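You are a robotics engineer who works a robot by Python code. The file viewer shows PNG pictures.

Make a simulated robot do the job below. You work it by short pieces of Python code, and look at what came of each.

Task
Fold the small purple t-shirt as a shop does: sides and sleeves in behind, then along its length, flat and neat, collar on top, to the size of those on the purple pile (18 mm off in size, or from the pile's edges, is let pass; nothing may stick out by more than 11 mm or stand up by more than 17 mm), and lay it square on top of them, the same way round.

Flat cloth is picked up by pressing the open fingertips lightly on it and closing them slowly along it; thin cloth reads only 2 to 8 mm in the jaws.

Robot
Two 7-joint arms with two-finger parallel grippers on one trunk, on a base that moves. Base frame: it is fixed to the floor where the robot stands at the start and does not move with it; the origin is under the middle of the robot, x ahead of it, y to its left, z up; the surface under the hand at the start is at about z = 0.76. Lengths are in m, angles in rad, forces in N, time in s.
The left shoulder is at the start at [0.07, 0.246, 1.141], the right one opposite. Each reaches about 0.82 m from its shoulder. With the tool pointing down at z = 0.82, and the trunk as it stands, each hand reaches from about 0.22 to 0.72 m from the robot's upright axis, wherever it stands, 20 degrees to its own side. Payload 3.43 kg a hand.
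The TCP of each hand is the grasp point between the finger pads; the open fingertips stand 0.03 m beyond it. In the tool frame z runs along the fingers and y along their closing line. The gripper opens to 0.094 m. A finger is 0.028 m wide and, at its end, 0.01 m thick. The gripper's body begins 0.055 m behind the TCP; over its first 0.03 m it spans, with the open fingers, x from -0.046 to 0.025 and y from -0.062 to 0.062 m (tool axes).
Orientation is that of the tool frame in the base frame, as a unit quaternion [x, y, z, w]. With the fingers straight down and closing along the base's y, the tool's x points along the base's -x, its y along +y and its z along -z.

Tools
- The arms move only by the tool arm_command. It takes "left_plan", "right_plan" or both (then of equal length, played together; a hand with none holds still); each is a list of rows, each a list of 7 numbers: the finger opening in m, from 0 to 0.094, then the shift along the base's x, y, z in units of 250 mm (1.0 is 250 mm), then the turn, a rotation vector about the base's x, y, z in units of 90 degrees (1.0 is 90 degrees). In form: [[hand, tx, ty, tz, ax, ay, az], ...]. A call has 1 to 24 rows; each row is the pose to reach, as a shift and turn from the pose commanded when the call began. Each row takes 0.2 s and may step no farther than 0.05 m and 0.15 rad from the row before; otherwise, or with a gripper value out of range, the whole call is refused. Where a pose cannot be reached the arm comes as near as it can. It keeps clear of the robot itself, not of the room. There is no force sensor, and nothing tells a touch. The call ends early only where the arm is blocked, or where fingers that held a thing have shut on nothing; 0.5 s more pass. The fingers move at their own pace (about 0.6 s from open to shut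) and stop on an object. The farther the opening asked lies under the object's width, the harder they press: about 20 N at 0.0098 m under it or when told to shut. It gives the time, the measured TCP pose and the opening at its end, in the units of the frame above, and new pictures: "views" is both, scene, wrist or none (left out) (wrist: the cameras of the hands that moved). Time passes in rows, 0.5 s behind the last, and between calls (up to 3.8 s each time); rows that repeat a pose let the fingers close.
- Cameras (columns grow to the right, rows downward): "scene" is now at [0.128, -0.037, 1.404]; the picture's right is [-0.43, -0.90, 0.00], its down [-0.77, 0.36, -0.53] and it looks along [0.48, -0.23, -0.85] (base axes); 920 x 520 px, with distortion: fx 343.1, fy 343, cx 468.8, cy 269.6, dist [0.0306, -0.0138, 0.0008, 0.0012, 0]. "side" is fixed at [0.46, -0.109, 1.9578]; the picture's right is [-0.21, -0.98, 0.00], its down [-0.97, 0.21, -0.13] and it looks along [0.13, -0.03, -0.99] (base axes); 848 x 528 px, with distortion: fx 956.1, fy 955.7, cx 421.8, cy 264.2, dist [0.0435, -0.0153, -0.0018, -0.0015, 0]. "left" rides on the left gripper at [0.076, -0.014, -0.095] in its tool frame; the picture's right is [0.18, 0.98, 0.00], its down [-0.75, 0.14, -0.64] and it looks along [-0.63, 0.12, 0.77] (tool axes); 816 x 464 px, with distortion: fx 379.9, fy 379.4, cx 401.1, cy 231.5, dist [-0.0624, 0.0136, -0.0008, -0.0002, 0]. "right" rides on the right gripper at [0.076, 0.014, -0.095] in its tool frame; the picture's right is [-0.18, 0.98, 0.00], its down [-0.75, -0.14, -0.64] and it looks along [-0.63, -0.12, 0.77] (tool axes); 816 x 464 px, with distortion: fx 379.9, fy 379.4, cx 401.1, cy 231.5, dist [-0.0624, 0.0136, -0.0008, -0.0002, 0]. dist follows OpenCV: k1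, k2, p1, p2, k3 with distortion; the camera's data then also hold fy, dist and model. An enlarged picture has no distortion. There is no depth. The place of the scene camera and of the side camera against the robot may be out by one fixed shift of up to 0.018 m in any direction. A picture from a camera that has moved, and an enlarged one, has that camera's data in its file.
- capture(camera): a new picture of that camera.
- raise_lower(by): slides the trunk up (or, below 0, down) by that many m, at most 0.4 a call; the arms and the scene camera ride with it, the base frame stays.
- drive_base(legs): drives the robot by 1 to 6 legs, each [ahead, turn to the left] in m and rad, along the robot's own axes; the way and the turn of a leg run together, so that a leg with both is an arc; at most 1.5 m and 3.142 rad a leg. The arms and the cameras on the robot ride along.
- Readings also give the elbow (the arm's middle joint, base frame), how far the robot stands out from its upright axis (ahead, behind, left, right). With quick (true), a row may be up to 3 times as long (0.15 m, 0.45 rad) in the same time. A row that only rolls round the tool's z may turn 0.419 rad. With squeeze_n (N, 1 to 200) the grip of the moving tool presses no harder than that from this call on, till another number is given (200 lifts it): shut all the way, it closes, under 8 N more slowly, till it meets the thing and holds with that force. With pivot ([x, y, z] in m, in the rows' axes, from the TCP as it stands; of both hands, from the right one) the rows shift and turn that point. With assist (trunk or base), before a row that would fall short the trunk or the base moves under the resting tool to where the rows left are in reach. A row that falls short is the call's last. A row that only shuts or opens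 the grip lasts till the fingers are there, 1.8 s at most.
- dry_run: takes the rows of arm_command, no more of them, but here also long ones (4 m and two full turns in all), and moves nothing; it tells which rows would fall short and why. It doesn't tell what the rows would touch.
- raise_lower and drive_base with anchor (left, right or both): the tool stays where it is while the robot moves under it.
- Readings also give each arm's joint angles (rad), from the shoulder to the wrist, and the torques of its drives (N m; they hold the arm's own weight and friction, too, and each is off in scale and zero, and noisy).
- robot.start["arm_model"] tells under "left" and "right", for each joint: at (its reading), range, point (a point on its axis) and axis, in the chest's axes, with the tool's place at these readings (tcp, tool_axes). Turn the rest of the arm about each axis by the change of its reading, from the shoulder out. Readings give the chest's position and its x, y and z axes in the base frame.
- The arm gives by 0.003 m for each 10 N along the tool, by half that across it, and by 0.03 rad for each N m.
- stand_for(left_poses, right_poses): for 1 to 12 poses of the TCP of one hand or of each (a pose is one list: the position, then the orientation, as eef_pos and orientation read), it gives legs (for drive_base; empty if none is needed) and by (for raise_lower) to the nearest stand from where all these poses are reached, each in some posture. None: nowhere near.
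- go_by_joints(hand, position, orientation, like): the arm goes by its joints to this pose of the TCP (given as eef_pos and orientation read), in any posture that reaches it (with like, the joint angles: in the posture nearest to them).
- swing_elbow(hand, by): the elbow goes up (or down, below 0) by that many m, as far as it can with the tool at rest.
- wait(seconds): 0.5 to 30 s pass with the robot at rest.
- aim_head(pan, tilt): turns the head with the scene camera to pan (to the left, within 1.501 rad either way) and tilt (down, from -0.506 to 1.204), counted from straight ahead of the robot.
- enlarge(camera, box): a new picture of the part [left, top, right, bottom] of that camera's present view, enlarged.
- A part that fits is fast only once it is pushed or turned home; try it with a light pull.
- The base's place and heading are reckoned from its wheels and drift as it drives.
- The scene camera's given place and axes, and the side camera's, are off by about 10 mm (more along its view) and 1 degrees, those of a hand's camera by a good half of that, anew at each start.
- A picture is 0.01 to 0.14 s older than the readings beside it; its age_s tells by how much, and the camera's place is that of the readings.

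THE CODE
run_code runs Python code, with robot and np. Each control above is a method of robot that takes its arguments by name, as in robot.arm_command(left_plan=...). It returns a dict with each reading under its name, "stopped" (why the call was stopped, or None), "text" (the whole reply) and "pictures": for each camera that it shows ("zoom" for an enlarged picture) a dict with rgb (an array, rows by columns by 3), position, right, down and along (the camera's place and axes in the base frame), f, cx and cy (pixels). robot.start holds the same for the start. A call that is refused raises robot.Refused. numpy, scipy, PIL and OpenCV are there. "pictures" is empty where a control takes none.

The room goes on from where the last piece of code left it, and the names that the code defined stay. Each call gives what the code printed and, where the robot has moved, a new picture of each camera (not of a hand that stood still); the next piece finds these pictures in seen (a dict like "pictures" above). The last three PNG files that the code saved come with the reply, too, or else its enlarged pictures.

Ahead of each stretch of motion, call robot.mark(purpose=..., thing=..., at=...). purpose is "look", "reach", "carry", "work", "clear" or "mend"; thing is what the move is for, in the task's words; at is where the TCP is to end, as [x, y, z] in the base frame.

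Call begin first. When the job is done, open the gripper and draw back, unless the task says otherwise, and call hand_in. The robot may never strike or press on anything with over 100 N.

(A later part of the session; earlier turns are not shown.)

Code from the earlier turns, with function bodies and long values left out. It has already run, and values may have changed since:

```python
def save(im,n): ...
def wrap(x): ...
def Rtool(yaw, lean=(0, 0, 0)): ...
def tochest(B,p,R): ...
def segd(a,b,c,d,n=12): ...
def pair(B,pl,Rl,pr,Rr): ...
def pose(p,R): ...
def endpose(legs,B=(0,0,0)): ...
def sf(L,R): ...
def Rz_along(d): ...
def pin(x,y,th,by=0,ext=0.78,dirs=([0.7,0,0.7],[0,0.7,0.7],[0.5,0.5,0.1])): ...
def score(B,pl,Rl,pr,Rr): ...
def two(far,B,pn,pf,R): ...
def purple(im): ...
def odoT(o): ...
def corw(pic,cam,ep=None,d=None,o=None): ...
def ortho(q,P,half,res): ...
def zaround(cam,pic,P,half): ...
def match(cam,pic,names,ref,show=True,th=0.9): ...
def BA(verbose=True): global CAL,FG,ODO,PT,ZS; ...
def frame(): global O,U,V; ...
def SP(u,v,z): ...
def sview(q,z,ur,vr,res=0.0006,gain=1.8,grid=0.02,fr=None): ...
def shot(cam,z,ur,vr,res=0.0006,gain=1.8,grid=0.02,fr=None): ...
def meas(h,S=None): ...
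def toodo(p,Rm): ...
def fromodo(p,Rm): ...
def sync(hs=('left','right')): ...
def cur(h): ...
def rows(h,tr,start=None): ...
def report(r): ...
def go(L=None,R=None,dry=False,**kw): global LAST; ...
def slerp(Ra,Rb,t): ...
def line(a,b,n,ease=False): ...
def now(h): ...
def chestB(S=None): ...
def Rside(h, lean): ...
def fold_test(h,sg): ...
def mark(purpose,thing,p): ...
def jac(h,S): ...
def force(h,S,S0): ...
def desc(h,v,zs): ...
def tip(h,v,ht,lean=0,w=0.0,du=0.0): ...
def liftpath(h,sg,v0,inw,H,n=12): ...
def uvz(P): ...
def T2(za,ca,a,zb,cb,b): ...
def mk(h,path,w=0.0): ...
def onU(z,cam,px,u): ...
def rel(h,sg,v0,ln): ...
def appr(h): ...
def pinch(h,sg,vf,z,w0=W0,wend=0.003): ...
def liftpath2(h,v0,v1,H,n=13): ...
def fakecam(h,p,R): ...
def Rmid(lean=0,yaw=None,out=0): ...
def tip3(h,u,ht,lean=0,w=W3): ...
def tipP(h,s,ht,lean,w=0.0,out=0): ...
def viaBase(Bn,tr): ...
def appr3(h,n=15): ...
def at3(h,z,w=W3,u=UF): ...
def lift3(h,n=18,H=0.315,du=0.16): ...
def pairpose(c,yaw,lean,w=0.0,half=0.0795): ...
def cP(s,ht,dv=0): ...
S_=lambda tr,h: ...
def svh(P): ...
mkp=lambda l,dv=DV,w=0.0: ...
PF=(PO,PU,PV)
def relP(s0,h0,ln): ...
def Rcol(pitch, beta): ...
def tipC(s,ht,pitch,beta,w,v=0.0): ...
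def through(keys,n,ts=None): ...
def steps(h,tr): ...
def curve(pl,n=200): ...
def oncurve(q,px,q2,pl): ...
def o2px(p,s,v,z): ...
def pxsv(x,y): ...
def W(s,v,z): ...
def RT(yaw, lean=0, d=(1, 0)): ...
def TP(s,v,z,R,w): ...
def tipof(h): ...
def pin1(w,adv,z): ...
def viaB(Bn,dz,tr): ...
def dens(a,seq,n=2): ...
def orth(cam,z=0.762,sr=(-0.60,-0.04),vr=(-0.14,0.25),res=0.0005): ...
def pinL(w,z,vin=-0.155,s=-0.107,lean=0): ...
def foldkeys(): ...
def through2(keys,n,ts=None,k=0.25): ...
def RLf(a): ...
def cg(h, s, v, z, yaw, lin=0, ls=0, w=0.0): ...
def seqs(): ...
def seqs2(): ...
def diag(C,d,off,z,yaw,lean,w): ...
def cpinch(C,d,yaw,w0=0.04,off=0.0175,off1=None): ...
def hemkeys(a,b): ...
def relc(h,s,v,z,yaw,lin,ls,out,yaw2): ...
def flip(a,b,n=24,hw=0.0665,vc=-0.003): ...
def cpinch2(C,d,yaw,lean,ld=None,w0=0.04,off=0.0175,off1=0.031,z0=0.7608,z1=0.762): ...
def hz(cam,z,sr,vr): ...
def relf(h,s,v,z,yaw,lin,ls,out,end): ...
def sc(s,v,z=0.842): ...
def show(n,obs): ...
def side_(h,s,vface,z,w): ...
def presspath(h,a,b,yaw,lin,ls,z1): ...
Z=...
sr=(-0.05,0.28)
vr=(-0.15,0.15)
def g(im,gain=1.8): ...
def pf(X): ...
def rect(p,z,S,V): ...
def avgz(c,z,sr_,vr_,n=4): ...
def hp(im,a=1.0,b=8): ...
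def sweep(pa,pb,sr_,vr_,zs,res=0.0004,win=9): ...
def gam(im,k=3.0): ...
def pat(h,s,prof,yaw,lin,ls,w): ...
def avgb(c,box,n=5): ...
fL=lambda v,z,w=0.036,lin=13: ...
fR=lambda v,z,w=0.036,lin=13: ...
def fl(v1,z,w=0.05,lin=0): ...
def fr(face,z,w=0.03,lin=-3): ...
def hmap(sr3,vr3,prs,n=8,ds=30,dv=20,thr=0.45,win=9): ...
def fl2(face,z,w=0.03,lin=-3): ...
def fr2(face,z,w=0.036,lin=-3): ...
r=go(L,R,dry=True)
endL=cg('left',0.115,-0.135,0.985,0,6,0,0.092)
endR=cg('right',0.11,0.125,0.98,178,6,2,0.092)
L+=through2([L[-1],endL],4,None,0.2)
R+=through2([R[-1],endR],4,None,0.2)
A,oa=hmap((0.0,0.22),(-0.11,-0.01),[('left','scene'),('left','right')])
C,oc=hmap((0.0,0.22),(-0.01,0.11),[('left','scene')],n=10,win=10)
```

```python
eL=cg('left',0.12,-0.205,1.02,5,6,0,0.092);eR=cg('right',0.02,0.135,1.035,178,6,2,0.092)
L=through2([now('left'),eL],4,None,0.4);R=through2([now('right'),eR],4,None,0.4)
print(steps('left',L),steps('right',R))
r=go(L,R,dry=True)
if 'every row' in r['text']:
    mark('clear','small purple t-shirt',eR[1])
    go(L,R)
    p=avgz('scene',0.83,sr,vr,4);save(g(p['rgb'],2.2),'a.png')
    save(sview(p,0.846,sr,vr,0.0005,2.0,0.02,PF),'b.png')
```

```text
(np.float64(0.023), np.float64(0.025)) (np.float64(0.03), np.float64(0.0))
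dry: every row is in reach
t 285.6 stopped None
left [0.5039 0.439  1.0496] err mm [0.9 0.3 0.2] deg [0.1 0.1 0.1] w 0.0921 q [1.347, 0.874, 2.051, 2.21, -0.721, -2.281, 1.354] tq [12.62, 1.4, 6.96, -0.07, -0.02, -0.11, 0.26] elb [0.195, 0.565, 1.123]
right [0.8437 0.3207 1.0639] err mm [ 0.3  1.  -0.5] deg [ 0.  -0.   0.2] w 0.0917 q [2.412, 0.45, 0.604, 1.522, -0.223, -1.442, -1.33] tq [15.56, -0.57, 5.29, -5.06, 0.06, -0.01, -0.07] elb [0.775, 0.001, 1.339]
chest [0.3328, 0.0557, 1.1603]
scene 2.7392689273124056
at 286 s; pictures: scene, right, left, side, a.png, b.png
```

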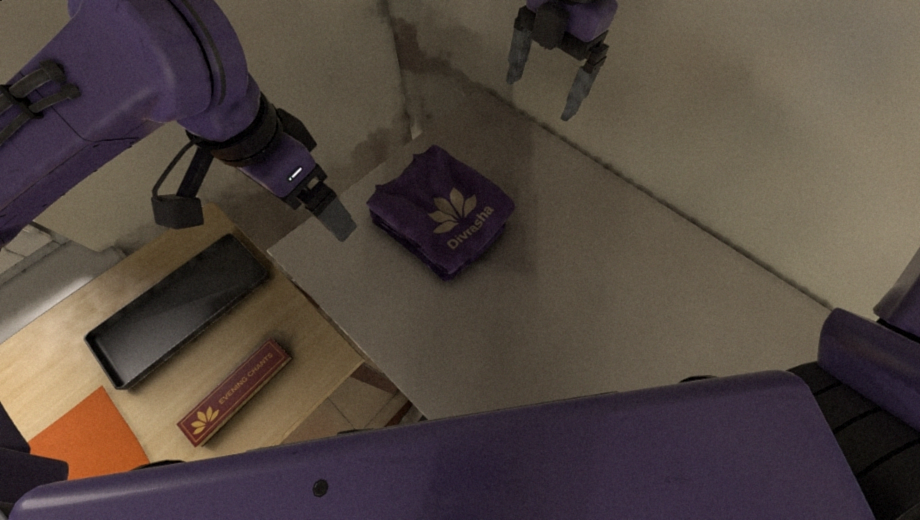

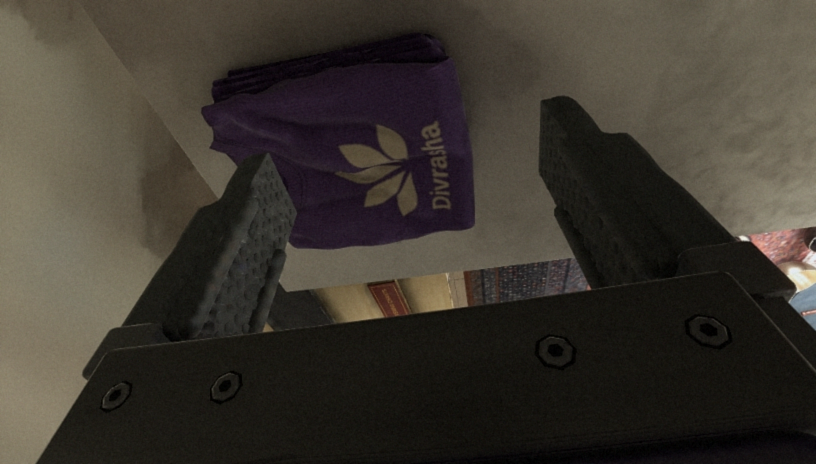

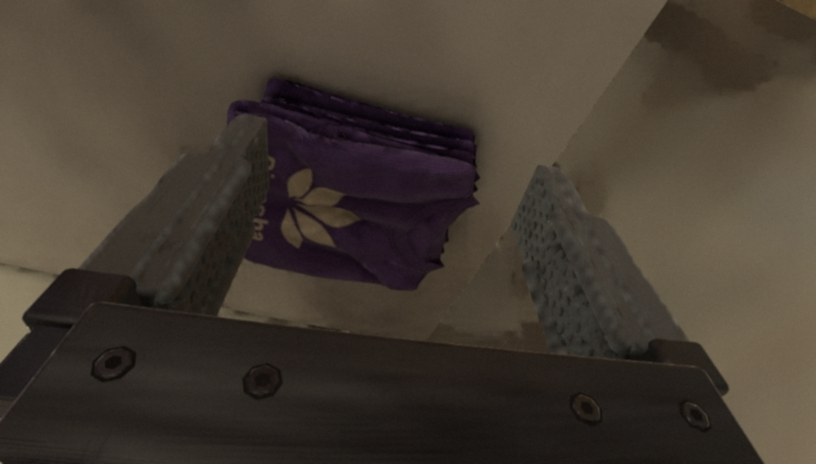

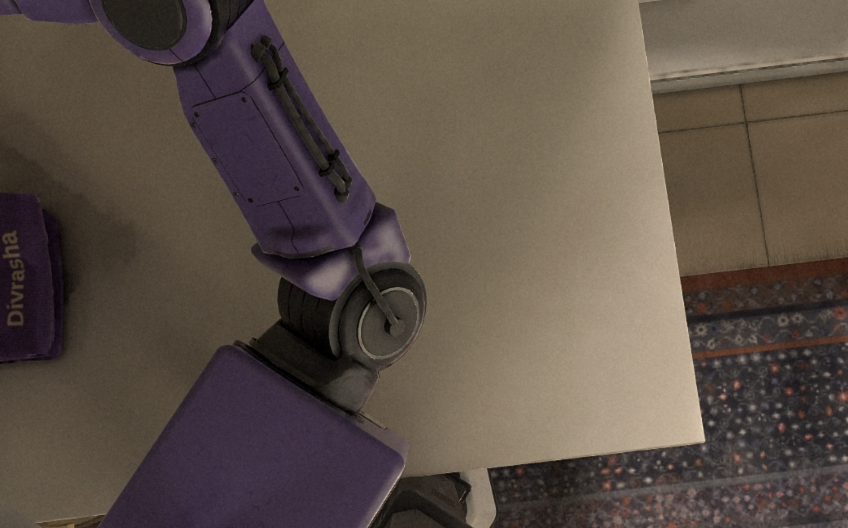

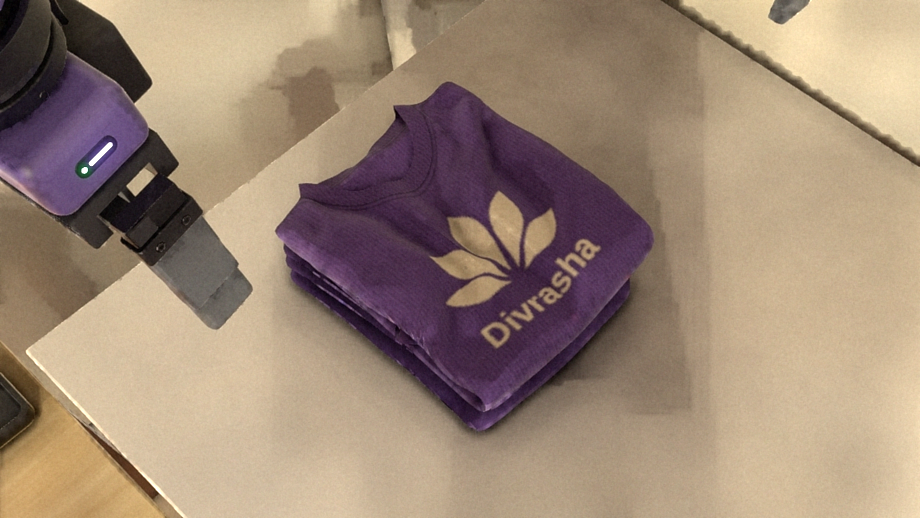

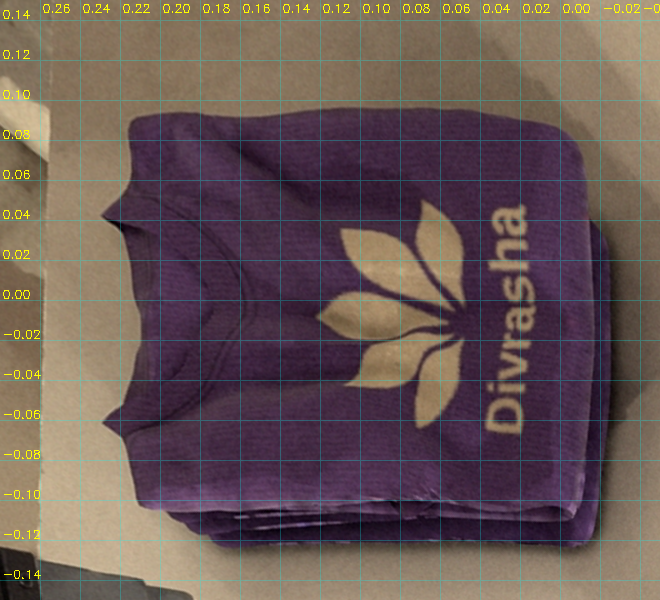

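Request:
hand_in()

```text
Handed in.
```

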